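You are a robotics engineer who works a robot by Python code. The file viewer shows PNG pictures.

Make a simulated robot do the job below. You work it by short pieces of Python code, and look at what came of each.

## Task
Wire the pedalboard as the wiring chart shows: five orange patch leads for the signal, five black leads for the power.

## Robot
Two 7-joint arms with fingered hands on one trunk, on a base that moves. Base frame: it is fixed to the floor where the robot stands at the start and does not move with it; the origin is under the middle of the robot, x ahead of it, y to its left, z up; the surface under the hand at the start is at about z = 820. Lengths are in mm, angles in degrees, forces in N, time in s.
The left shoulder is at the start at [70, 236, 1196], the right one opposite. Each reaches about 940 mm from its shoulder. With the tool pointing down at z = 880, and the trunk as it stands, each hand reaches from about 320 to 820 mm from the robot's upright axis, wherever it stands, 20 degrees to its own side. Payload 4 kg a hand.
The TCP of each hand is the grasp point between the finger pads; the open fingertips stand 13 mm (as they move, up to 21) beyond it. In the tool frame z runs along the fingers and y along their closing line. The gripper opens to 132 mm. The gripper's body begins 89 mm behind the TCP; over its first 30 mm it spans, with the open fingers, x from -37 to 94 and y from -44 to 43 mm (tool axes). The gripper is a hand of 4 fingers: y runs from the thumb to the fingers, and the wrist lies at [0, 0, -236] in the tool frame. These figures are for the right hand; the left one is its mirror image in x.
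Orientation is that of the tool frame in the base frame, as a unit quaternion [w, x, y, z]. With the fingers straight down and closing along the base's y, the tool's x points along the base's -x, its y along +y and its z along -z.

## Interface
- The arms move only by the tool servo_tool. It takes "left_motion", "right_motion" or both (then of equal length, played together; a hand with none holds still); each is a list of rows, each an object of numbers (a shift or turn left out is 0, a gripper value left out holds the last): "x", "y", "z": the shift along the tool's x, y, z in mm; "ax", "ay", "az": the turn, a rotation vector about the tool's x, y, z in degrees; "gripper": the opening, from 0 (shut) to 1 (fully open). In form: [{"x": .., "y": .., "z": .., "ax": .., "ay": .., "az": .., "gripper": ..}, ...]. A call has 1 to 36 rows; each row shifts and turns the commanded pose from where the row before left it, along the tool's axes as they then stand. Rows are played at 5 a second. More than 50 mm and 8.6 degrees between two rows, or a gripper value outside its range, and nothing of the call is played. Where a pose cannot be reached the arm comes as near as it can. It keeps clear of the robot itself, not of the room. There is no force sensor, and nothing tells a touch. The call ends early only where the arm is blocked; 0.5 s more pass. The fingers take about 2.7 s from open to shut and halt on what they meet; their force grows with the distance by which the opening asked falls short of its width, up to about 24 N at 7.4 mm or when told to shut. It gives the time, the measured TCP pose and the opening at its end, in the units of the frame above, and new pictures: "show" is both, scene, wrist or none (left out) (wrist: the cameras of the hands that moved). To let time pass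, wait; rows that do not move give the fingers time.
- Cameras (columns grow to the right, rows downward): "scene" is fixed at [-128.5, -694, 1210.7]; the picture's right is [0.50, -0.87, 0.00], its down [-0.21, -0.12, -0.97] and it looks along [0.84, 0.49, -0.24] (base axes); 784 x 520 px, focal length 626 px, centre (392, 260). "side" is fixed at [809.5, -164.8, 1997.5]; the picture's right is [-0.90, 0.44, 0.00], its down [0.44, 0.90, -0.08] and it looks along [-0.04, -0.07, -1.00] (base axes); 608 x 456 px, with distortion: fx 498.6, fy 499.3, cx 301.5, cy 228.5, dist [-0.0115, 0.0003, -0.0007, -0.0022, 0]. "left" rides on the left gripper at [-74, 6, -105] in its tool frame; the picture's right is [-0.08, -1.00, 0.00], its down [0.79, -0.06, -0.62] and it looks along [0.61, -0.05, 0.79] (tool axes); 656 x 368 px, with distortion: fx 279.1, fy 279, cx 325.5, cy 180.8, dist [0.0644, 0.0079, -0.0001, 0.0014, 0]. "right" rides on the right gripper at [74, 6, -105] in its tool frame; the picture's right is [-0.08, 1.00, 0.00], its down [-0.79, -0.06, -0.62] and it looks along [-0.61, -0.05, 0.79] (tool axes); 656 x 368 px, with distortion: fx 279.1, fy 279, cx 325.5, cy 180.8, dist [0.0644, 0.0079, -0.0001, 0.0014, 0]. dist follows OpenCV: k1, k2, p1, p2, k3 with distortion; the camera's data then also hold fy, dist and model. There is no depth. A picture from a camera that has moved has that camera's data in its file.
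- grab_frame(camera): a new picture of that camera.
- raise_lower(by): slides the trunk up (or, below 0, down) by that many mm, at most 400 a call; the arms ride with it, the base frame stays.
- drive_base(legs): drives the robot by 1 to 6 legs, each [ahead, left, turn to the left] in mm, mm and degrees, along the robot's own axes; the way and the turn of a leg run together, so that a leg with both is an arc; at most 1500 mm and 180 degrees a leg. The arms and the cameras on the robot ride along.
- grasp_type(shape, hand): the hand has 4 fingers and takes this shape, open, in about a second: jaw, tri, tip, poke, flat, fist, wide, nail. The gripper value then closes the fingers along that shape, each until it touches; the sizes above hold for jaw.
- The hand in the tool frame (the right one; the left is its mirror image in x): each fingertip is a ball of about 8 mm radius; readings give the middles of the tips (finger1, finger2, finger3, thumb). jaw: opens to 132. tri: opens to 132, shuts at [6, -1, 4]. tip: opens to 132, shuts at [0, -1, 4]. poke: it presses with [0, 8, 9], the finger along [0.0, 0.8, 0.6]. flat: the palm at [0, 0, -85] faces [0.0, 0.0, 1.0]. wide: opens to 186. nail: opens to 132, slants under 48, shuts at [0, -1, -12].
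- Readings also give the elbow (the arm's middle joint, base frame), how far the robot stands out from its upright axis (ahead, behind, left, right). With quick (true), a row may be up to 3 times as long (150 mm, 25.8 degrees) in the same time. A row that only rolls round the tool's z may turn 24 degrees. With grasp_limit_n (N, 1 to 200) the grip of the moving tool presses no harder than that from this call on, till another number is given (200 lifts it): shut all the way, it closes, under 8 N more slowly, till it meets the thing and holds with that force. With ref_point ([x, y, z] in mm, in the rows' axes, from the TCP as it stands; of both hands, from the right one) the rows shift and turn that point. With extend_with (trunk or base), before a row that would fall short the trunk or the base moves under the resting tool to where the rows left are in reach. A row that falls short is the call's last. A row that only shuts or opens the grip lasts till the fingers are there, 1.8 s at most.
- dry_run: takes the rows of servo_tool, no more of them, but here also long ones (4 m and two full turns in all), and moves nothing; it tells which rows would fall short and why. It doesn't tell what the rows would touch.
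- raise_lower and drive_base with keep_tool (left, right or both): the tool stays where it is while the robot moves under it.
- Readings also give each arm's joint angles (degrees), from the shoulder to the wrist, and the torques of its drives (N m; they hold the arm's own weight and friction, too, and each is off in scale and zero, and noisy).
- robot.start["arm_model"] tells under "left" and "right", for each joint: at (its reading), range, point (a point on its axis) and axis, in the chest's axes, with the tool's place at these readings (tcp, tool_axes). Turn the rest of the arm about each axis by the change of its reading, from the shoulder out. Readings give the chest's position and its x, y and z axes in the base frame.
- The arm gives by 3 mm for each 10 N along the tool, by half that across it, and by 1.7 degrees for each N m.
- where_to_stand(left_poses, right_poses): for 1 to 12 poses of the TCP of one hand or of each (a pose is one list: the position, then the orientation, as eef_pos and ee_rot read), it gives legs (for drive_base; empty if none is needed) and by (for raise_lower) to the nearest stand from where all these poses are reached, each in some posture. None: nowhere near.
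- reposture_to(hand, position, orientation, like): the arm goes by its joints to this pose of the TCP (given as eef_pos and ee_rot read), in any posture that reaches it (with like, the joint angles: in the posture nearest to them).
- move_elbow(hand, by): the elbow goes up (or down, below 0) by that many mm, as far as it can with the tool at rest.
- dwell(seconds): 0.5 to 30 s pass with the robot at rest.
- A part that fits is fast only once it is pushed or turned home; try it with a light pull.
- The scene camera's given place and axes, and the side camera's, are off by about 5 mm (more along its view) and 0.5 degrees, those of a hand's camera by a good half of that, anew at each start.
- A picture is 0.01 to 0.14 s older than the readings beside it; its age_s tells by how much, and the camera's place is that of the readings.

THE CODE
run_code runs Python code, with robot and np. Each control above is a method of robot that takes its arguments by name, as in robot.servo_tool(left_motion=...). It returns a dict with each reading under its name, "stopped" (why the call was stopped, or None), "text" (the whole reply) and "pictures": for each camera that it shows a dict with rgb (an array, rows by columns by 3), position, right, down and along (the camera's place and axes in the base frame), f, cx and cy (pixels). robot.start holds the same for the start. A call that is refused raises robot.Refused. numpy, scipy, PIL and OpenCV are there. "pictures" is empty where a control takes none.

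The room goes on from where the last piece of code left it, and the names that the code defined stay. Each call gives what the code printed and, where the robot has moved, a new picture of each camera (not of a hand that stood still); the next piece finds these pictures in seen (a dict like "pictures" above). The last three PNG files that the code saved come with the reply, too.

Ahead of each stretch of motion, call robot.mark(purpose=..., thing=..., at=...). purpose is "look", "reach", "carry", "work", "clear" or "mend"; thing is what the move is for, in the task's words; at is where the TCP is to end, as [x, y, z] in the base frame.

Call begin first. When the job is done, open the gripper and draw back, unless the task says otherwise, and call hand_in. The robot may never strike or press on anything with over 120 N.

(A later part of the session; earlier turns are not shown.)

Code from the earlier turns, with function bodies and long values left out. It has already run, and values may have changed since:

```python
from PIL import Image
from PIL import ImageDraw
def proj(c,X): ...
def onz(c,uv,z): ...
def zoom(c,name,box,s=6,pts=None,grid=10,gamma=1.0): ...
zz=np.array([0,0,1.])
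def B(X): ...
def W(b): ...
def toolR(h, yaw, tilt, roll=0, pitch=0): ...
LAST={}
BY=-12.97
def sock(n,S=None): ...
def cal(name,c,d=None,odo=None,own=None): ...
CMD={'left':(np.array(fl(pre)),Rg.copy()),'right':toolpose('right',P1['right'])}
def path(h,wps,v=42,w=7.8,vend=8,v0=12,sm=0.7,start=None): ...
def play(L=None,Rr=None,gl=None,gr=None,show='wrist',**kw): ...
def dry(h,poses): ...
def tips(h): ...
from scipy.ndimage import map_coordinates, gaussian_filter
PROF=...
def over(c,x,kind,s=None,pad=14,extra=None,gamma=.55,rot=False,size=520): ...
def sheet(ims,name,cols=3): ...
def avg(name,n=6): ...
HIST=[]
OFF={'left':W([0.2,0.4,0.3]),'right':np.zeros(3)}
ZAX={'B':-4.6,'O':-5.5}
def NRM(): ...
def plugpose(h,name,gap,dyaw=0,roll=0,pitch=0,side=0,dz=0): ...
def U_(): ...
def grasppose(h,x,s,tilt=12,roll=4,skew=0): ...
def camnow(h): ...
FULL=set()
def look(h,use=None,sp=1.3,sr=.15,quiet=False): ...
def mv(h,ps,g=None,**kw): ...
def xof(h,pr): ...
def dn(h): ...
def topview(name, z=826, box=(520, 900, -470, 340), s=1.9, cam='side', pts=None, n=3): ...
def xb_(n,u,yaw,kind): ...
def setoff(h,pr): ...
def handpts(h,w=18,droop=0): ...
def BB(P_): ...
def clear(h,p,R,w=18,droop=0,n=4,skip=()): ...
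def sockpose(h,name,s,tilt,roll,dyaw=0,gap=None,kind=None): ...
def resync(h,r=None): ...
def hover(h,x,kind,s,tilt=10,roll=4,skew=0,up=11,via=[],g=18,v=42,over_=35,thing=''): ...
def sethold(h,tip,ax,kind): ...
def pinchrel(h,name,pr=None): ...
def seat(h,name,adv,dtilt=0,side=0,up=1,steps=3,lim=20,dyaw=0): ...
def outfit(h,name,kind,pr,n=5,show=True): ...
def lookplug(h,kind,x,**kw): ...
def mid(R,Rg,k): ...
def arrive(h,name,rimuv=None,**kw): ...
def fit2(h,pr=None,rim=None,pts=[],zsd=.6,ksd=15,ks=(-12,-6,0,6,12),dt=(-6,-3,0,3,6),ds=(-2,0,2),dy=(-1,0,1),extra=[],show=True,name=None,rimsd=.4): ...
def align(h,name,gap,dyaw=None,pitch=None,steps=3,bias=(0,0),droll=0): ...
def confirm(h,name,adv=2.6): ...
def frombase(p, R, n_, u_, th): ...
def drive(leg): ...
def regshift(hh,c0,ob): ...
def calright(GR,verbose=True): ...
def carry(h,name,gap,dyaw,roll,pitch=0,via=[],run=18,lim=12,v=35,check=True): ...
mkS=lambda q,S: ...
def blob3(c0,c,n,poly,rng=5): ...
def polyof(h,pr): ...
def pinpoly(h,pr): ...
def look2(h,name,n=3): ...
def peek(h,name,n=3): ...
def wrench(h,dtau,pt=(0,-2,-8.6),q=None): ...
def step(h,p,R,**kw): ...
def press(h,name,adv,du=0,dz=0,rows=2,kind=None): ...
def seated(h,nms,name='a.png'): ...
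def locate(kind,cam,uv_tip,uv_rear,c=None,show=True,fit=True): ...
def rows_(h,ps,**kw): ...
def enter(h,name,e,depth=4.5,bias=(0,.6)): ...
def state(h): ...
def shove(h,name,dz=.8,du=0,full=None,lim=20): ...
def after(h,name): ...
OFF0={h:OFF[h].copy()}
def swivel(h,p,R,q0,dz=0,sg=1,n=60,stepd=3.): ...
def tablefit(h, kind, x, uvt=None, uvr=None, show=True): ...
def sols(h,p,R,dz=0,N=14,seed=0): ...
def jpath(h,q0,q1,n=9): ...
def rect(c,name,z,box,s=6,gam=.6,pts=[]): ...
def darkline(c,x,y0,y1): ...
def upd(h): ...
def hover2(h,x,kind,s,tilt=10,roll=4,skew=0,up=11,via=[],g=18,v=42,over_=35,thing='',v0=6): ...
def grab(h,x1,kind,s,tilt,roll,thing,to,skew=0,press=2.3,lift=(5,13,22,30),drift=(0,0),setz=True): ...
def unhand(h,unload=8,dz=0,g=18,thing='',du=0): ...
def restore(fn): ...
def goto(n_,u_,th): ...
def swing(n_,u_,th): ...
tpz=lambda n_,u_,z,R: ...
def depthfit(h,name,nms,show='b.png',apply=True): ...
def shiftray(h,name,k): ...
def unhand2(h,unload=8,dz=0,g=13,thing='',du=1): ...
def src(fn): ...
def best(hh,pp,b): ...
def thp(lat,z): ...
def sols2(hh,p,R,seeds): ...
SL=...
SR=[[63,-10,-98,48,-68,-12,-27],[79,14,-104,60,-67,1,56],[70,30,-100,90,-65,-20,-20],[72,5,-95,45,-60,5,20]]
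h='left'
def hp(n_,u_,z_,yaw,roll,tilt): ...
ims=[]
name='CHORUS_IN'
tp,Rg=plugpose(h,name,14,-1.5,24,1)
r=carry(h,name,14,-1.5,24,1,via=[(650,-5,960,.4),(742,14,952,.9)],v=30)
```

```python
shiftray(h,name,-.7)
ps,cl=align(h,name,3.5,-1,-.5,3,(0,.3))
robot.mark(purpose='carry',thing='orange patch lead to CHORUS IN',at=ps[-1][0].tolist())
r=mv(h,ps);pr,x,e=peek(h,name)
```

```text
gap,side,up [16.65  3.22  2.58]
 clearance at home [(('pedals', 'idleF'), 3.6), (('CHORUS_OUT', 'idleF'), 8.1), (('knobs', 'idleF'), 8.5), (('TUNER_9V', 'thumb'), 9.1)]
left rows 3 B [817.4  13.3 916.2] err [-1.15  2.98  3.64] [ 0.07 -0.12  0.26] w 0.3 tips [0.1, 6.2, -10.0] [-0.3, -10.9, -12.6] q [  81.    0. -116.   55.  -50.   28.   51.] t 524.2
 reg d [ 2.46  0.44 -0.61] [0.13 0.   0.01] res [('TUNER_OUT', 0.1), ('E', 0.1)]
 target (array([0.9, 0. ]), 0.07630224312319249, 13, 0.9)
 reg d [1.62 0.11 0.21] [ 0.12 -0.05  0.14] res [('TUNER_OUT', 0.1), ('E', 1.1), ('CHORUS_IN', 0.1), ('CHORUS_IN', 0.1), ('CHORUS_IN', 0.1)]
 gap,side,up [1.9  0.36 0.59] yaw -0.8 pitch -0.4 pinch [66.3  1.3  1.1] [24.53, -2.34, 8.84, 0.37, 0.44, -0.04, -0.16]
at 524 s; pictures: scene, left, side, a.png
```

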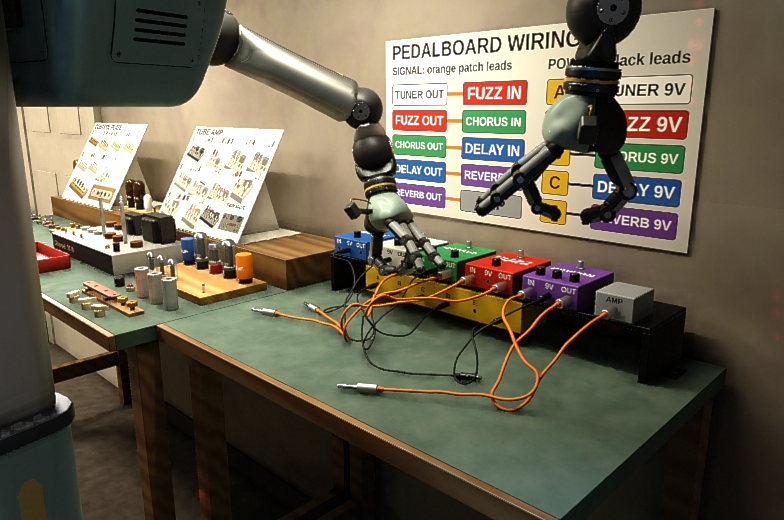

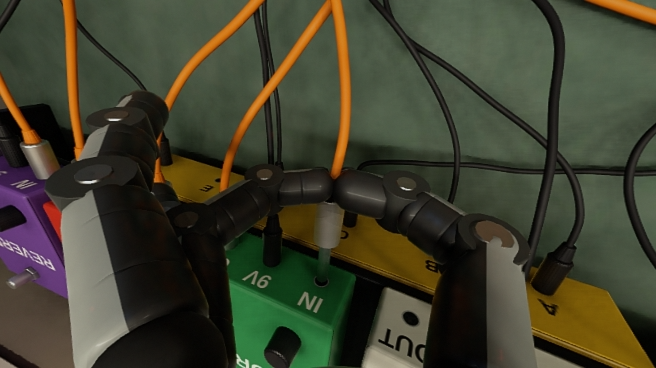

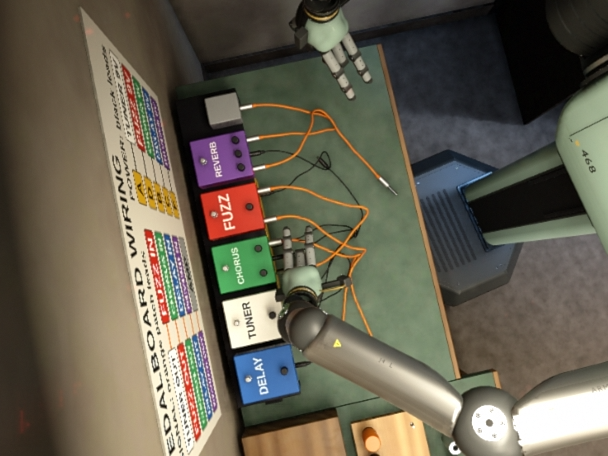

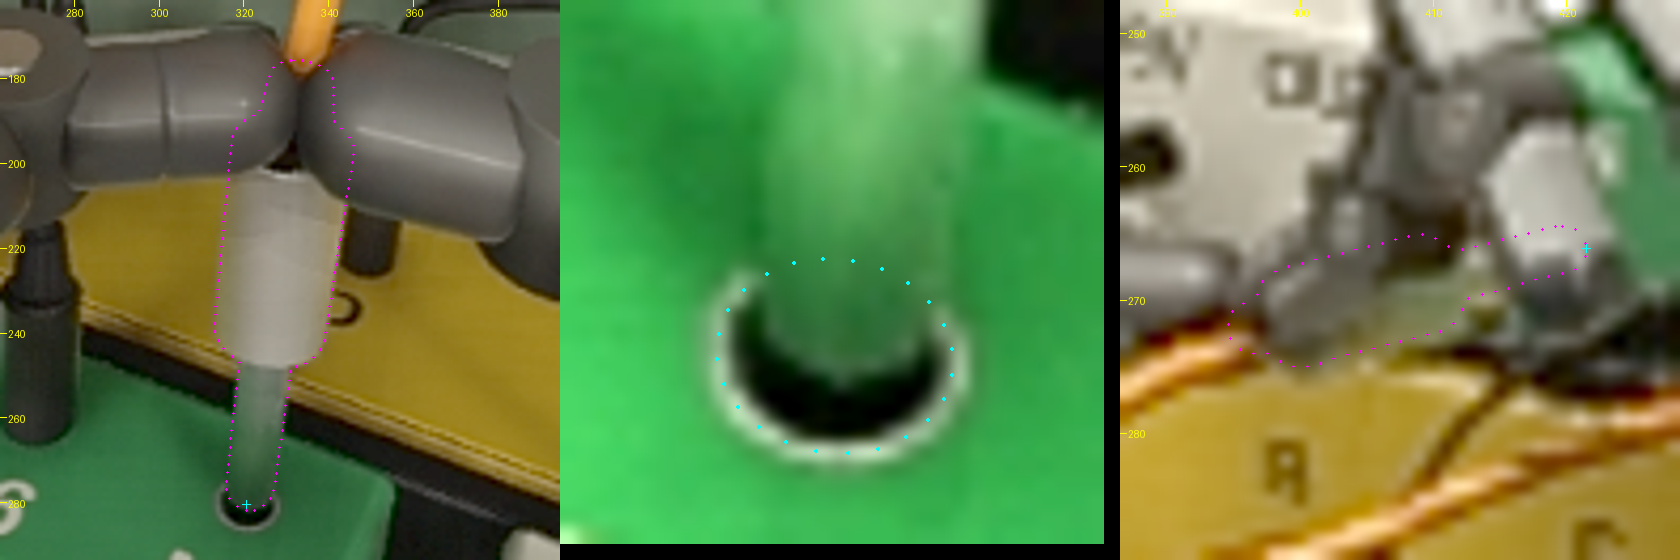

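```python
OFF0[h]=OFF[h].copy();d,lag,F=enter(h,name,e,depth=6.5,bias=(0,.4))
avg(h,3);c=camnow(h);x=xof(h,(CMD[h][0]+OFF[h],CMD[h][1]));over(c,x,'O',size=700,extra=proj(c,sock(name))).save('b.png')
if F[0]<7 and lag<3:
    ok=shove(h,name,2.0,-.7);print(ok)
    pr=after(h,name)
```

```text
depth 5.9 lag 0.6 lat [-1.6  1.5] F [0.1 0.4 0. ] 525.8
  depth 5.9 lag 0.6 lat [-1.6  1.5] F [0.1 0.4 0. ] 525.8
  depth 11.8 lag 3.7 lat [-3.2  0.6] F [ 4.2 -0.7  0.6] 526.6
  depth 18.3 lag 6.2 lat [-2.2  0.7] F [13.8 -2.6 -1.9] 527.6
  depth 28.5 lag 5.0 lat [-1.2  0.5] F [14.1 -3.1 -3.9] 528.5
  depth 31.1 lag 5.4 lat [-3.8  1.9] F [17.4 -2.2 -1.7] 529.4
  depth 31.3 lag 7.7 lat [-3.7  1.9] F [20.3 -2.2 -1.9] 530.0
  at the stop
True
 no sockets seen
 pinch [33. -2.  3.]
at 530 s; pictures: scene, left, side, b.png, a.png
```

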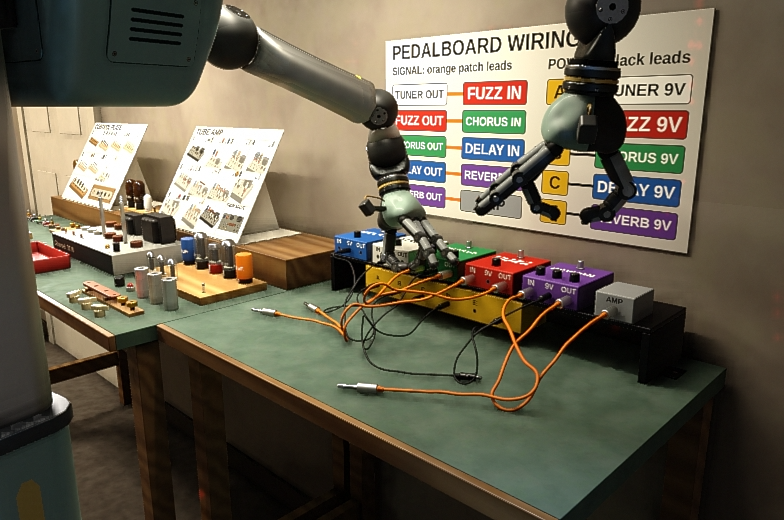

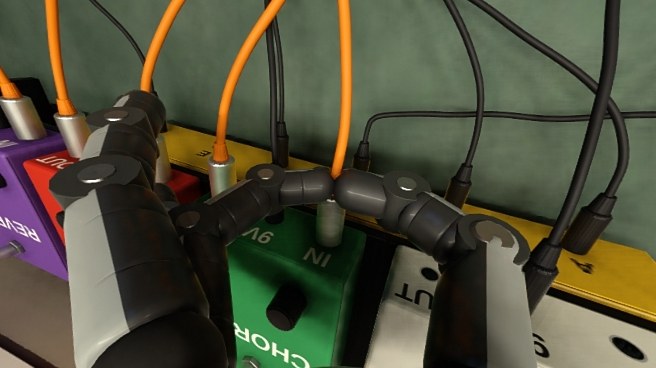

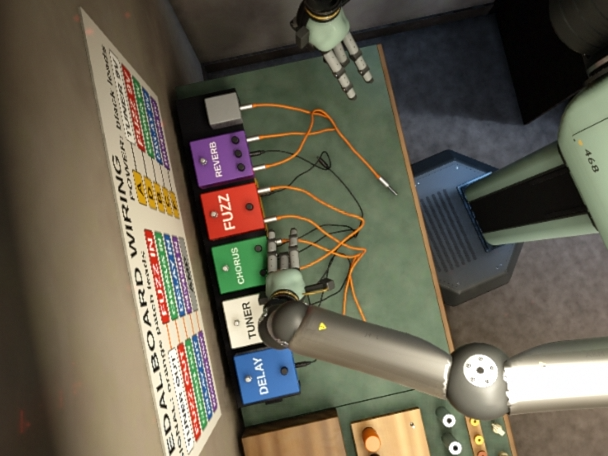

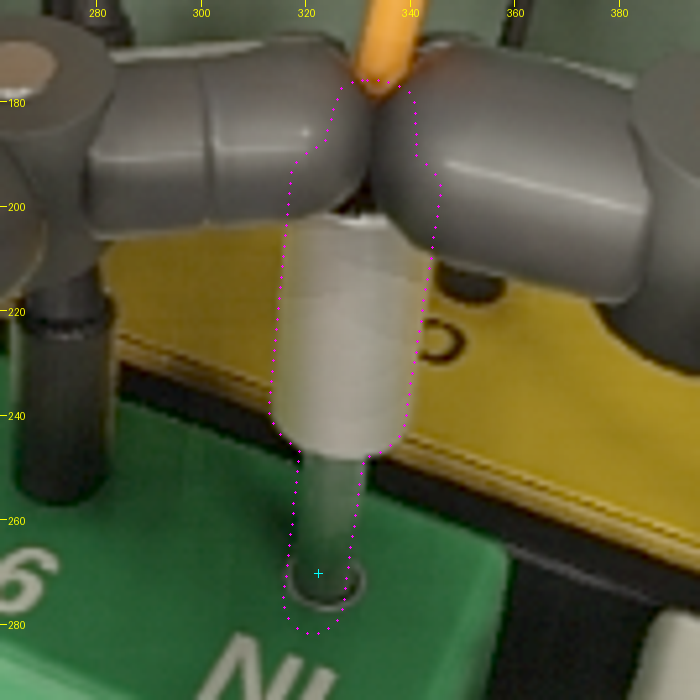

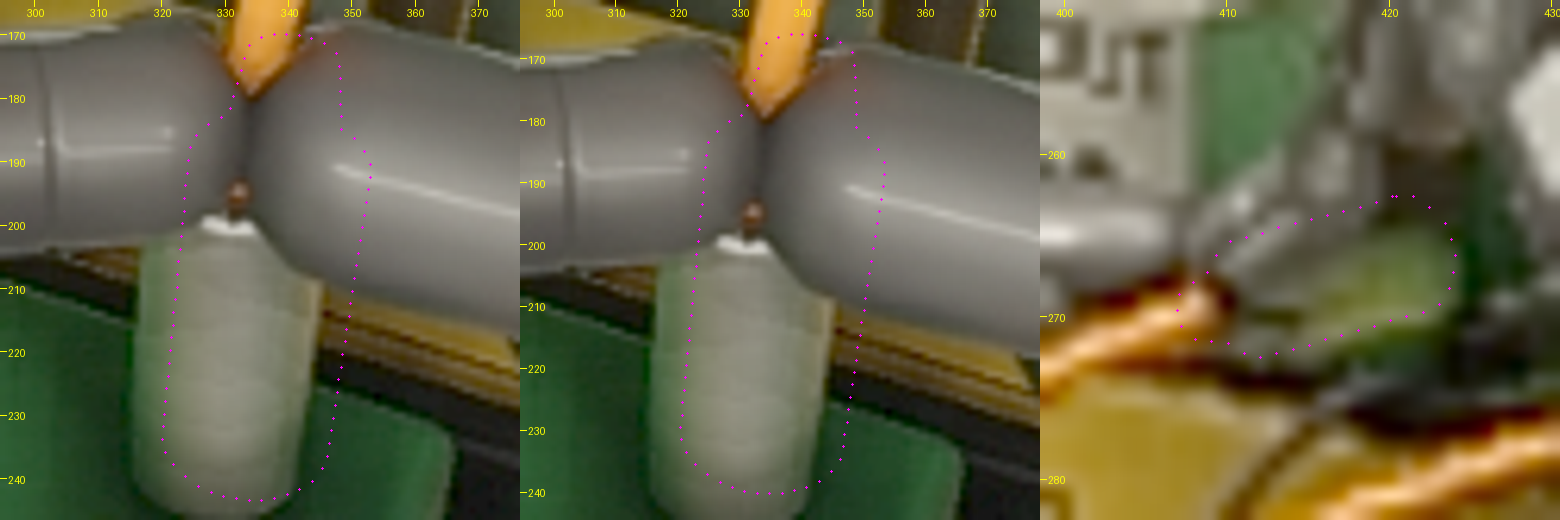

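```python
FULL.add(name)
p,R=CMD[h];p1=p-8.5*NRM()-1.5*zz
robot.mark(purpose='clear',thing='orange patch lead in CHORUS IN',at=(p1-32*dn(h)-28*NRM()).tolist())
print(tips(h),LAST['left_gripper_width'])
r=play(L=[(p1,R),(p1,R),(p1,R),(p1,R)],gl=[None,3.2,None,None],show='wrist')
print(tips(h),LAST['left_gripper_width'])
```

```text
[[-23.2  78.6   2.8]
 [  0.1   6.2 -10. ]
 [ 23.5  85.    1.9]
 [ -0.3 -10.9 -12.6]] 0.3
left rows 4 B [850.1  13.7 916.6] err [-0.83  4.87  3.67] [ 0.03 -0.23  0.23] w 3.9 tips [-0.2, 10.2, -10.5] [0.3, -12.0, -11.8] q [  80.   -7. -121.   40.  -50.   38.   47.] t 531.4
[[-23.1 102.9 -12.3]
 [ -0.2  10.2 -10.5]
 [ 23.4  99.1  -9. ]
 [  0.3 -12.  -11.8]] 3.9
at 531 s; pictures: scene, left, side
```

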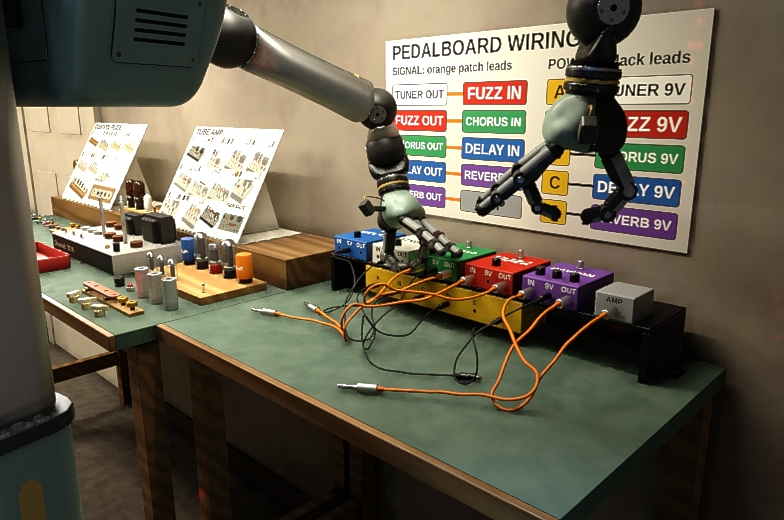

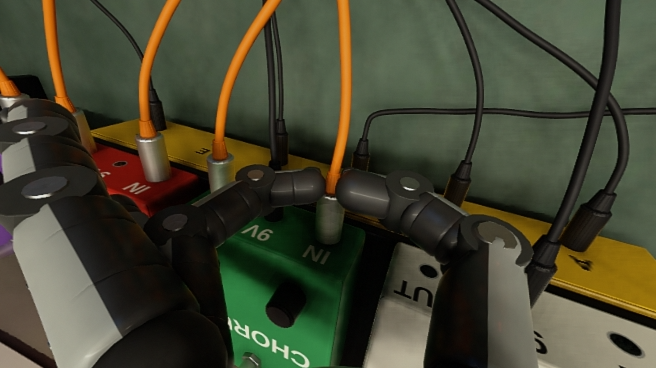

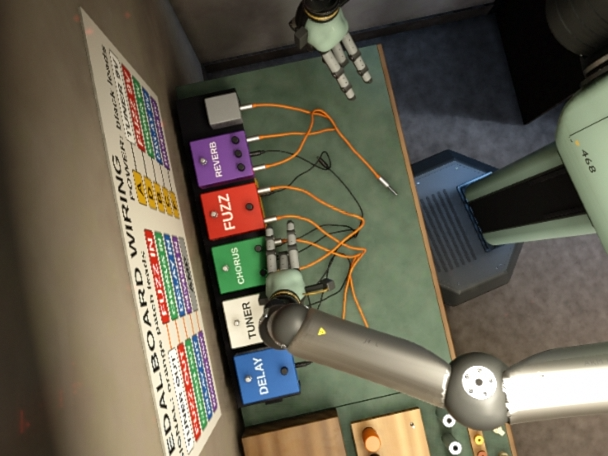

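```python
SL2=[[72,3,-96,52,-58,8,-20],[70,10,-100,90,-60,-10,0],[60,0,-90,80,-65,-20,10]]
for n_,u_,yw in[(668,-105,-72),(680,-135,-65),(580,0,-55),(630,-85,-62),(600,-30,-62)]:
    R=toolR(h,BY+yw,4,4.5);p=W(np.array([n_,u_,819.]));print(n_,u_,sols2(h,p,R,SL2))
for hh in('left','right'):
    for tl in(10,20):
        p,R=sockpose(hh,'FUZZ_9V',39,tl,0);print(hh,tl,sols2(hh,p,R,SL+SL2 if hh=='left' else SR),clear(hh,p,R,0,0,n=6))
topview('a.png',box=(520,900,-400,200),s=2.6)
```

```text
668 -105 [([55, -14, -94, 56, -70, -24, -16], 9)]
680 -135 [([50, -20, -82, 44, -71, -35, -21], 3)]
580 0 [([59, 8, -105, 94, -66, -29, 17], 18)]
630 -85 [([57, -8, -100, 71, -69, -25, 4], 15)]
600 -30 [([59, 2, -104, 86, -67, -26, 9], 17)]
left 10 [] [(('FUZZ_IN', 'thumb'), -2.9), (('FUZZ_OUT', 'finger'), -2.3), (('pedals', 'idleF'), 0.2), (('REVERB_9V', 'idleF'), 2.5), (('REVERB_IN', 'idleF'), 7.5), (('knobs', 'idleF'), 9.9)]
left 20 [([49, -23, -59, 42, -45, -66, 3], 0)] [(('FUZZ_IN', 'thumb'), -2.5), (('FUZZ_OUT', 'finger'), -1.9), (('pedals', 'idleF'), 2.2), (('REVERB_9V', 'idleF'), 5.0), (('REVERB_IN', 'idleF'), 9.8), (('knobs', 'idleF'), 13.1)]
right 10 [([76, 39, -100, 90, -66, -20, 60], 18)] [(('FUZZ_OUT', 'thumb'), -2.9), (('FUZZ_IN', 'finger'), -2.3), (('pedals', 'idleF'), 0.2), (('CHORUS_9V', 'idleF'), 2.5), (('CHORUS_OUT', 'idleF'), 7.5), (('knobs', 'idleF'), 9.9)]
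right 20 [([68, 43, -92, 98, -64, -36, 58], 20)] [(('FUZZ_OUT', 'thumb'), -2.5), (('FUZZ_IN', 'finger'), -1.9), (('pedals', 'idleF'), 2.2), (('CHORUS_9V', 'idleF'), 5.0), (('CHORUS_OUT', 'idleF'), 9.8), (('knobs', 'idleF'), 13.1)]
at 531 s; pictures: a.png
```

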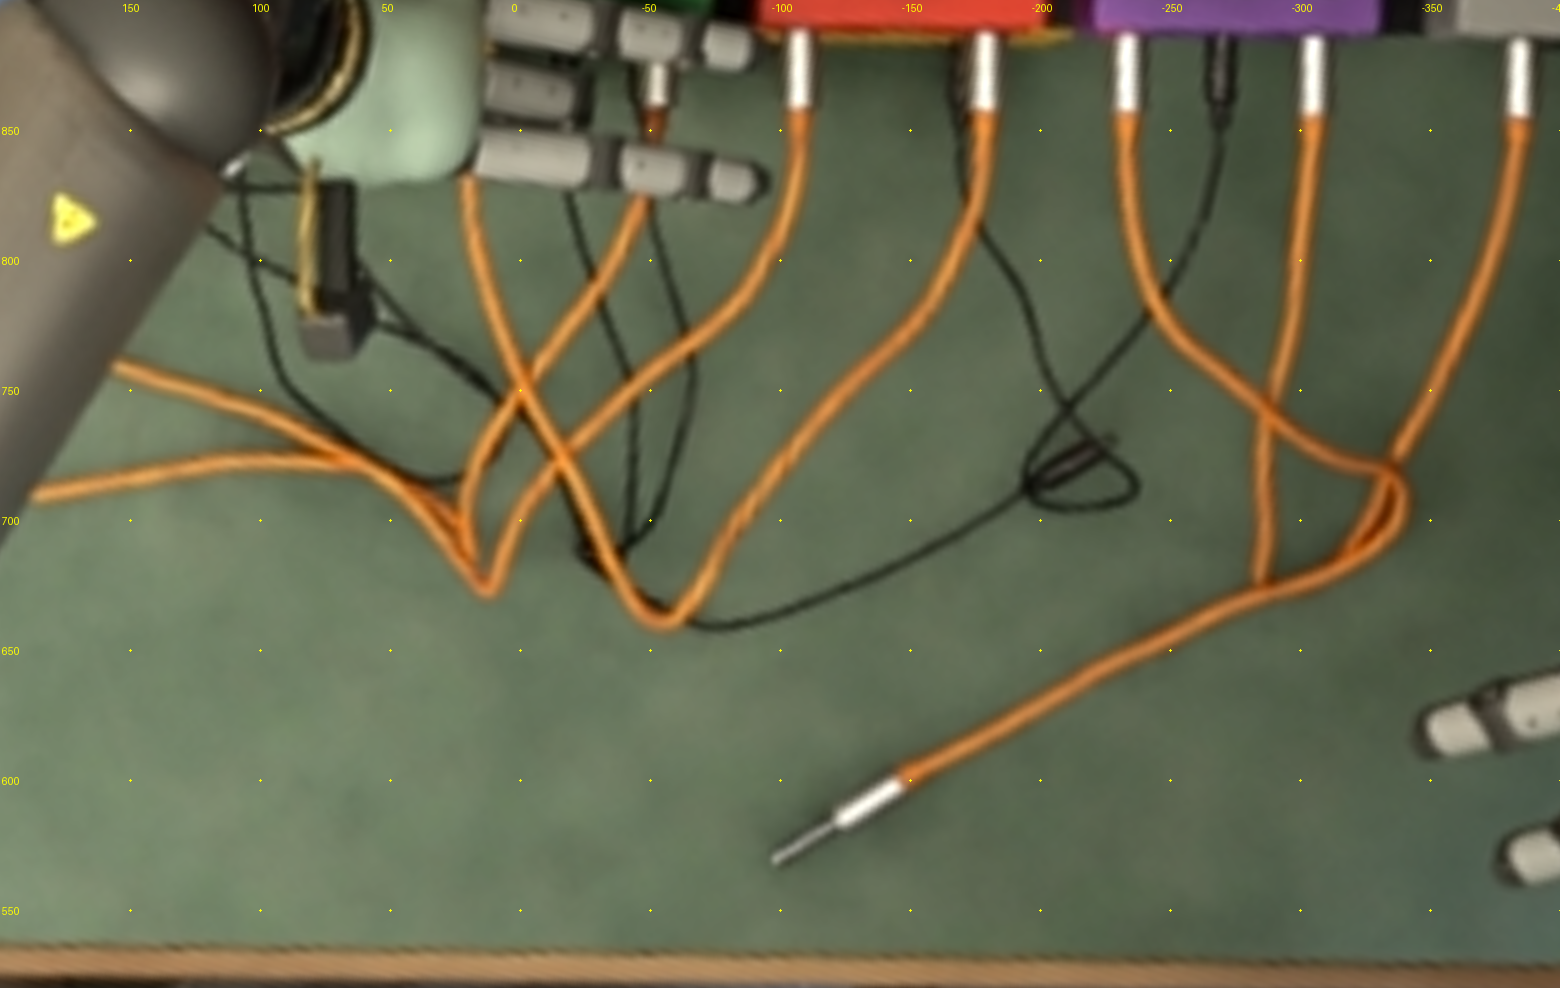

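```python
p1,R=CMD[h];d=dn(h)
play(L=[(p1,R)],gl=18,show='none')
Rp=toolR(h,BY-45,12,6)
ps=path(h,[(p1-16*d-5*NRM(),R),(p1-32*d-28*NRM(),R),(W(np.array([740,20,1000.])),mid(R,Rp,.5)),(W(np.array([690,-10,1010.])),Rp)],v=40,vend=8,v0=8)
r=dry(h,ps);robot.mark(purpose='clear',thing='orange patch lead in CHORUS IN',at=ps[-1][0].tolist())
if 'every row' in r['text']: r=mv(h,ps,18)
pA=(W(np.array([686,-150,819.])),toolR(h,BY-65,18,6));pB=sockpose(h,'FUZZ_9V',39,20,0)
for b in[(260,-3,2),(260,-3,-2),(260,-3,-6)]:
    print(b,sols2(h,*frombase(*pA,*b),SL2),sols2(h,*frombase(*pB,*b),SL+SL2))
swing(260,-3,-3)
rect(cal('side',avg('side',5)),'b.png',922,(830,910,-200,130),s=4.5)
```

```text
dry 10 every row is in reach
left fingertips at the last pose, as now bent (base frame): [[571.0, -194.0, 1030.0], [655.0, -168.0, 1025.0], [598.0, -230.0, 1036.0], [685.0, -148.0, 1022.0]]
left rows 10 B [ 688.7   -7.7 1012.2] err [-1.3   2.31  2.25] [ 0.37 -0.01  0.18] w 16.6 tips [0.0, 17.5, -10.7] [-0.4, -19.3, -11.5] q [  99.    7. -115.  108.  -52.   -3.   45.] t 534.7
(260, -3, 2) [([48, 2, -85, 71, -57, -31, -16], 25)] [([61, -13, -76, 47, -65, -49, 40], 10)]
(260, -3, -2) [([48, 6, -85, 75, -56, -32, -12], 28)] [([65, -8, -85, 53, -68, -41, 52], 15)]
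(260, -3, -6) [([48, 11, -84, 79, -55, -32, -9], 29)] [([69, -3, -91, 59, -69, -36, 62], 15)]
left_eef_pos [ 677. -106. 1013.]
right_eef_pos [ 610. -459. 1073.]
left_elbow [ 691.  222. 1438.]
right_elbow [ 330. -589. 1394.]
at 535 s; pictures: scene, left, side, b.png
```

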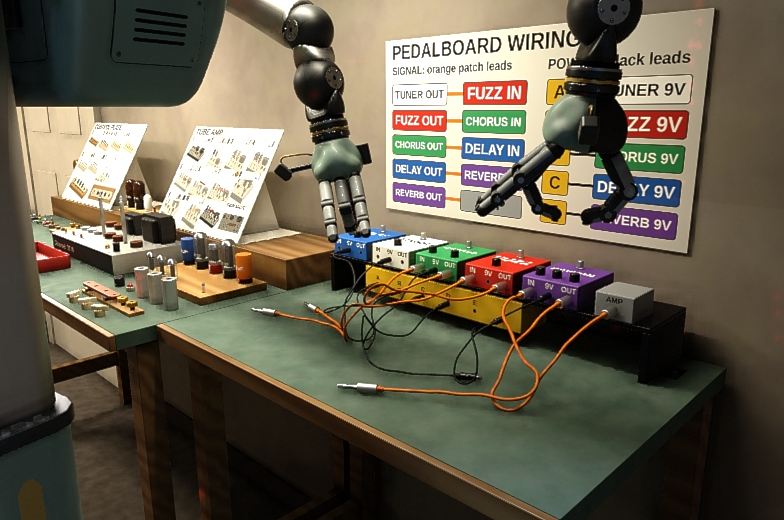

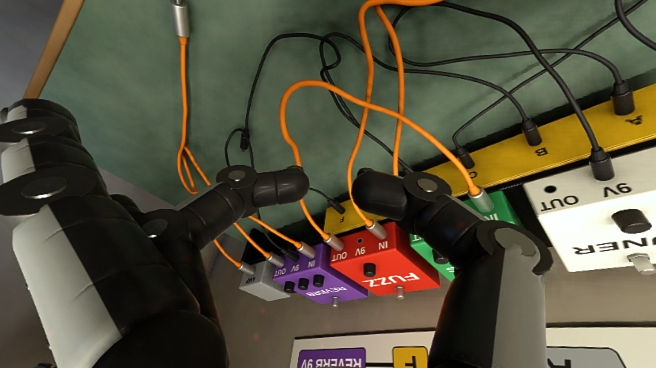

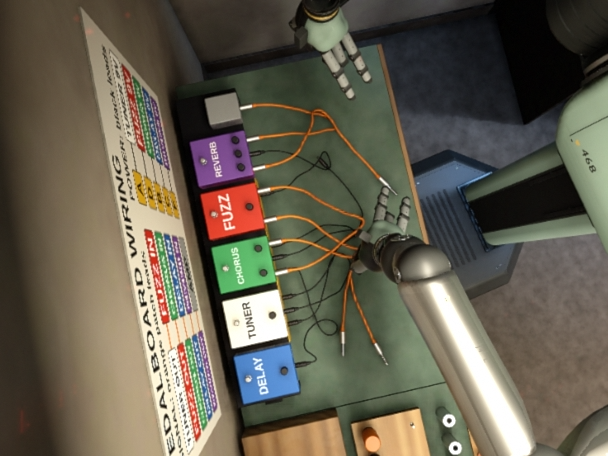

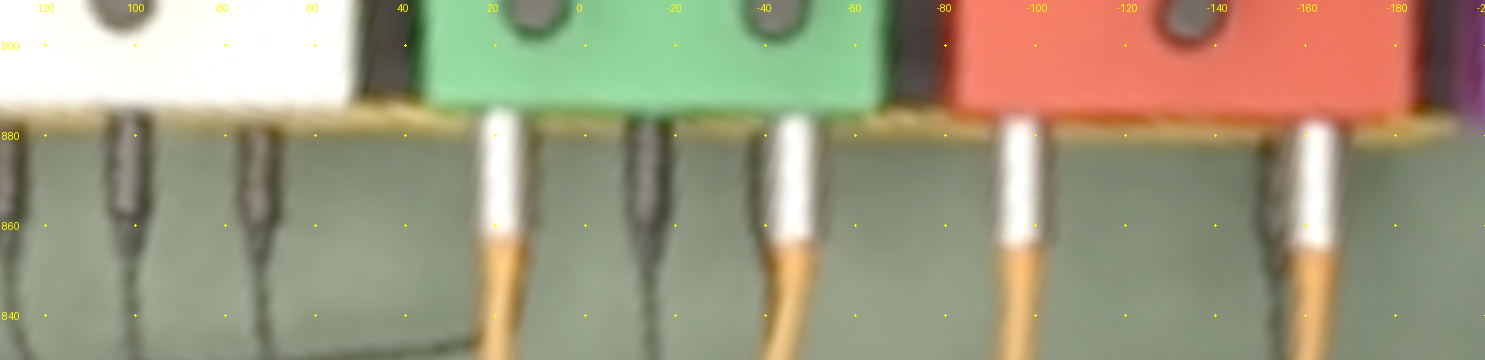

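```python
robot.mark(purpose='mend',thing='black power lead for D - FUZZ 9V',at=pA[0].tolist())
r=drive([0,0,-12])
avg(h,5);pr,ob=look(h);setoff(h,pr);c=camnow(h);cc=cal('scene',avg('scene',8));cd=cal('side',avg('side',6))
zoom(c,'a.png',[150,0,470,220],5,gamma=.5,grid=20)
zoom(cc,'b.png',[330,265,520,400],8,gamma=.55,grid=20)
```

```text
left [ 677.  -98. 1013.]
right [ 617. -453. 1073.]
None base [263.7   0.8   0. ] -2.129999999999999 536.3
 reg d [ 0.48  2.2  -0.32] [ 0.08 -0.    0.11] res [('E', 0.1)]
at 536 s; pictures: scene, right, left, side, a.png, b.png
```

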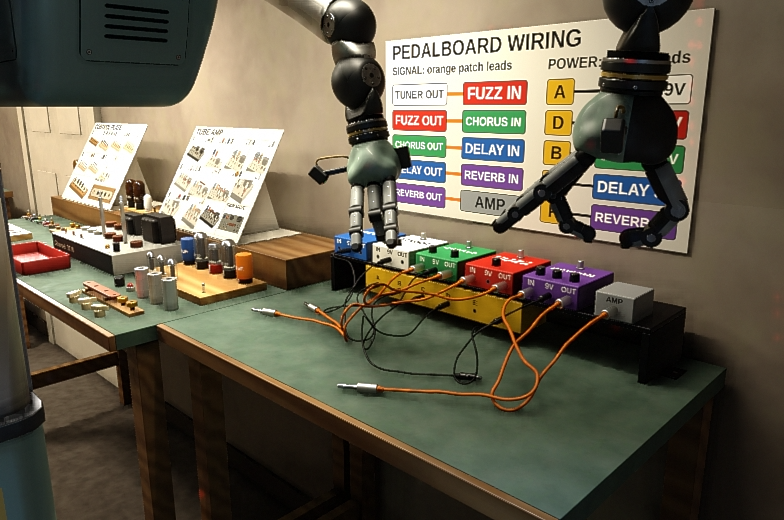

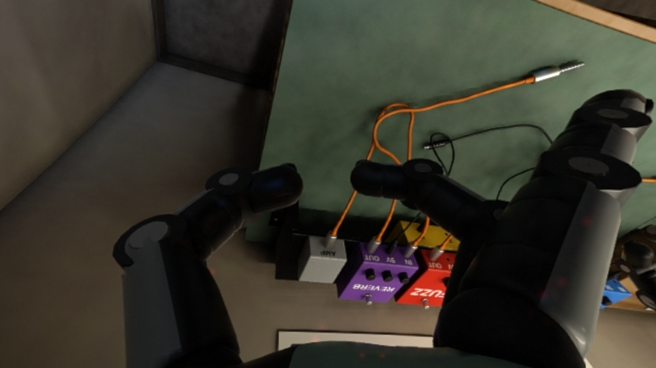

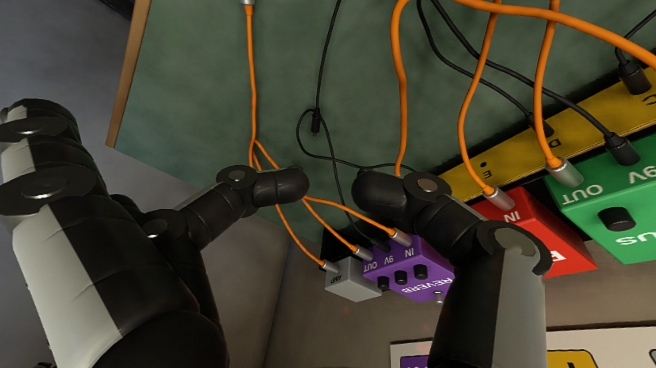

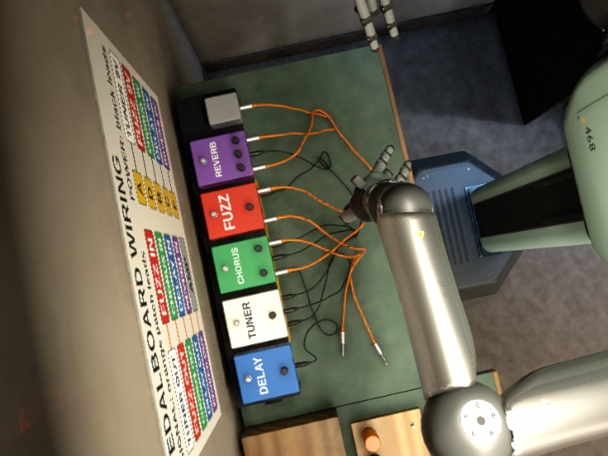

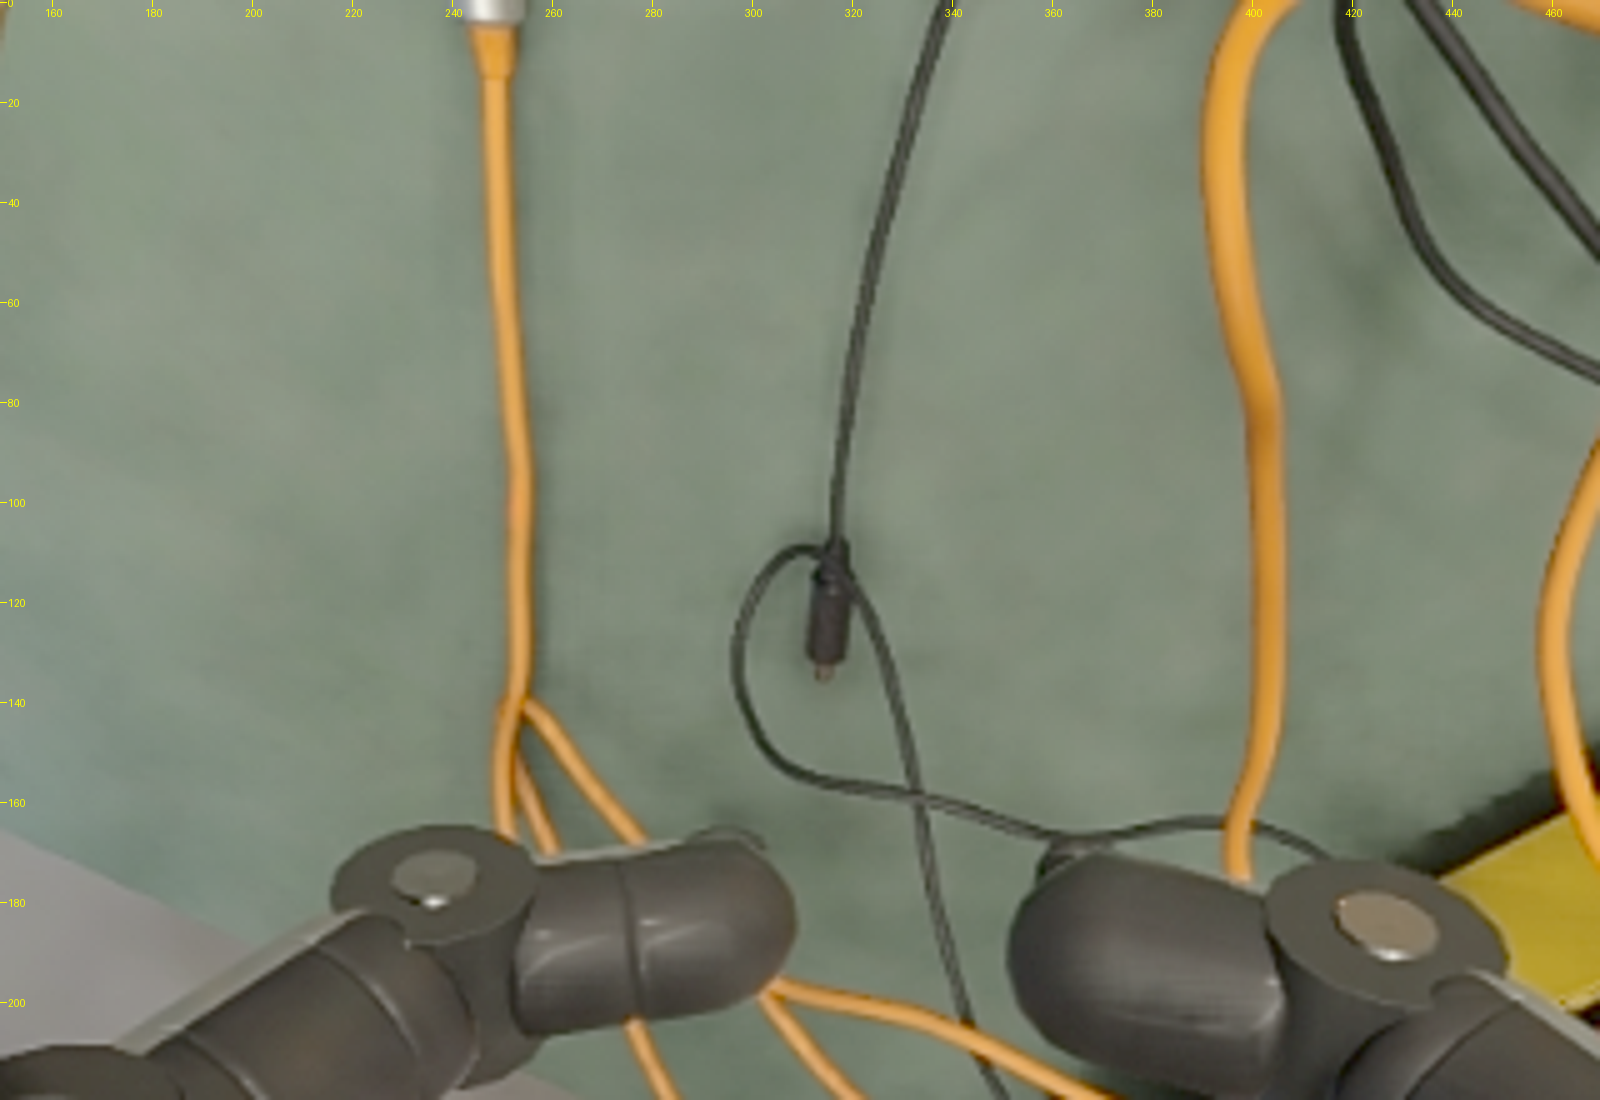

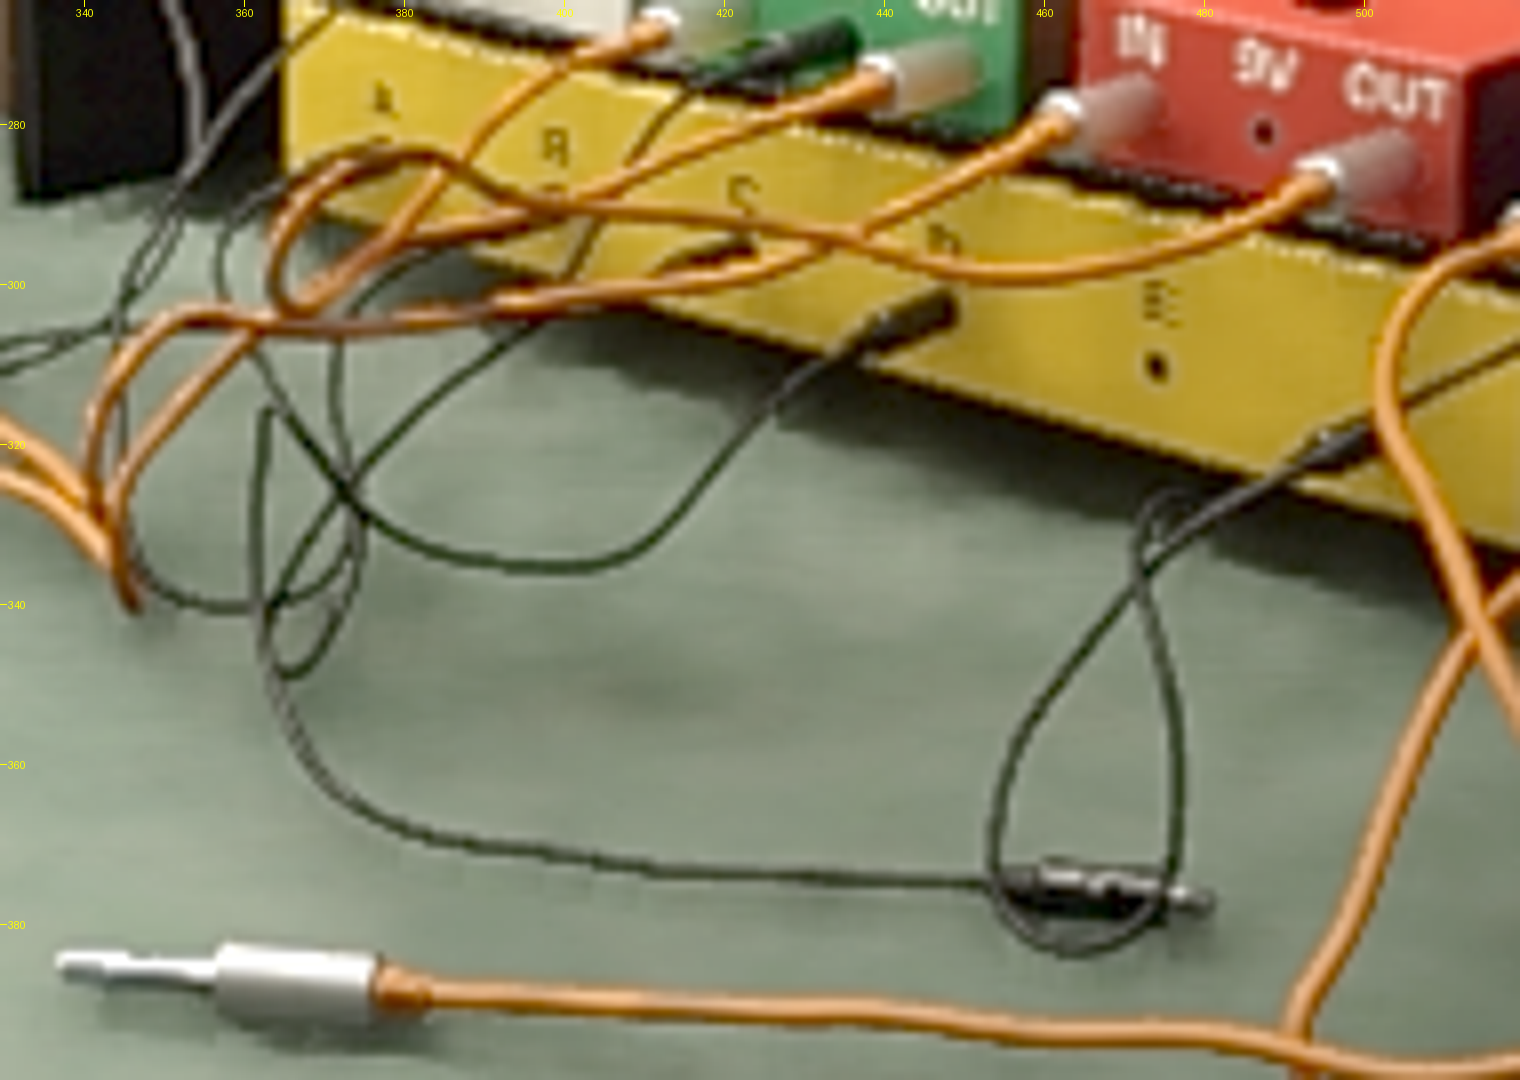

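```python
camB=B(cd['position']);print(camB)
def along(nu,z): 
    k=(camB[2]-z)/(camB[2]-826);return np.array([camB[0]+(nu[0]-camB[0])*k,camB[1]+(nu[1]-camB[1])*k,z])
rgb=cc['rgb'].astype(float);org=gaussian_filter(np.clip(rgb[...,0]-1.55*rgb[...,1],0,None),.6)
rl=c['rgb'].astype(float);orl=gaussian_filter(np.clip(rl[...,0]-1.45*rl[...,1],0,None),1)
for nu in[(820,-175),(800,-165),(780,-149),(750,-124),(720,-100),(690,-78),(668,-66),(660,-55),(670,-42),(690,-30),(720,-16),(750,-1)]:
    zs=np.arange(840,960,1.);Pw=np.array([W(along(nu,z)) for z in zs]);q=proj(cc,Pw);v=map_coordinates(org,[q[:,1],q[:,0]],order=1)
    pk_=[i for i in range(1,len(v)-1) if v[i]>v[i-1] and v[i]>=v[i+1] and v[i]>8]
    print(nu,[(along(nu,zs[i]).round().tolist(),round(v[i])) for i in pk_])
# the black cord on the table, from the hand camera
for uv in[(316.5,107),(318,85),(322,60),(329,30),(337,2),(314,135)]: print(uv,B(onz(c,[uv],823 if uv[1]<100 else 826)[0]).round(1))
```

```text
[ 826.08913511   21.13039792 1993.65140989]
(820, -175) [([820.0, -160.0, 917.0], 32), ([821.0, -159.0, 924.0], 8), ([821.0, -154.0, 953.0], 104)]
(800, -165) [([802.0, -151.0, 915.0], 33), ([802.0, -147.0, 937.0], 28), ([803.0, -144.0, 955.0], 88)]
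(780, -149) [([783.0, -136.0, 914.0], 32), ([784.0, -133.0, 935.0], 33), ([784.0, -133.0, 939.0], 23)]
(750, -124) [([756.0, -112.0, 923.0], 36), ([758.0, -109.0, 947.0], 32)]
(720, -100) [([728.0, -91.0, 914.0], 27), ([729.0, -89.0, 929.0], 25), ([730.0, -89.0, 936.0], 26), ([730.0, -88.0, 939.0], 16)]
(690, -78) [([700.0, -71.0, 913.0], 10), ([702.0, -69.0, 927.0], 28), ([703.0, -68.0, 940.0], 30)]
(668, -66) [([680.0, -60.0, 911.0], 10), ([681.0, -59.0, 922.0], 20), ([683.0, -57.0, 940.0], 30), ([684.0, -57.0, 944.0], 17)]
(660, -55) [([672.0, -49.0, 912.0], 25), ([675.0, -48.0, 928.0], 18), ([676.0, -48.0, 935.0], 20)]
(670, -42) [([681.0, -38.0, 907.0], 25), ([684.0, -36.0, 929.0], 10)]
(690, -30) [([699.0, -27.0, 902.0], 29), ([701.0, -26.0, 922.0], 28), ([702.0, -25.0, 929.0], 21)]
(720, -16) [([726.0, -14.0, 889.0], 10), ([727.0, -14.0, 902.0], 22), ([729.0, -13.0, 922.0], 27), ([729.0, -13.0, 926.0], 19)]
(750, -1) [([755.0, 0.0, 899.0], 36), ([756.0, 1.0, 918.0], 24)]
(316.5, 107) [ 710.1 -193.2  826. ]
(318, 85) [ 695.7 -171.1  823. ]
(322, 60) [ 682.4 -146.   823. ]
(329, 30) [ 670.6 -119.2  823. ]
(337, 2) [662.3 -97.2 823. ]
(314, 135) [ 732.6 -229.7  826. ]
at 536 s; pictures: none, as the robot has not moved
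```

```python
L2P=np.array([[820,-160,917],[783,-136,914],[756,-112,923],[730,-89,936],[703,-68,940],[683,-57,940],[675,-48,928],[681,-38,907],[699,-27,902],[727,-14,900]],float)
L2D=np.vstack([np.linspace(a,b,6) for a,b in zip(L2P[:-1],L2P[1:])])
def loopclear(h,ps,w=18,dr=0):
    P_,r_,tg=handpts(h,w,dr);o=[]
    for p,R in ps:
        X=np.array([B(v) for v in p+OFF[h]+P_@R.T]);D=np.linalg.norm(X[:,None]-L2D[None],axis=2).min(1)-r_-2.5;i=D.argmin();o.append((round(D[i]),tg[i]))
    return o
xc=xb_(685,-151,-56,'B');tp,Rg=grasppose(h,xc,0,10,6);R=CMD[h][1]
ps=path(h,[(tp+W([-28,-14,135]),Rg),(tp+W([-24,-14,50]),Rg),(tp+W([-6,-3,22]),Rg),(tp+14*zz,Rg)],v=32,vend=5,v0=8)
print(loopclear(h,ps));r=dry(h,ps)
if 'every row' in r['text'] and min(a[0] for a in loopclear(h,ps))>3:
    robot.mark(purpose='mend',thing='black power lead for D - FUZZ 9V',at=tp.tolist())
    r=mv(h,ps,16);c=camnow(h)
    zoom(c,'a.png',[230,80,430,300],5,gamma=.45,grid=20,pts=proj(c,np.array([xc[:3]-[0,0,3.6]])))
```

```text
[(67, 'thumb'), (57, 'thumb'), (51, 'thumb'), (52, 'thumb'), (37, 'thumb'), (28, 'thumb'), (30, 'thumb'), (23, 'cam'), (11, 'cam'), (6, 'cam')]
dry 10 every row is in reach
left fingertips at the last pose, as now bent (base frame): [[529.0, -317.0, 852.0], [616.0, -308.0, 846.0], [549.0, -359.0, 856.0], [650.0, -295.0, 843.0]]
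left rows 10 B [ 683.2 -150.7  834.2] err [-0.46  4.64  0.77] [-0.03  0.17  0.36] w 16.4 tips [-0.7, 15.4, -11.2] [-0.2, -17.8, -12.1] q [  75.   -7. -121.   76.  -46.   -7.   30.] t 538.8
at 539 s; pictures: scene, left, side, a.png
```

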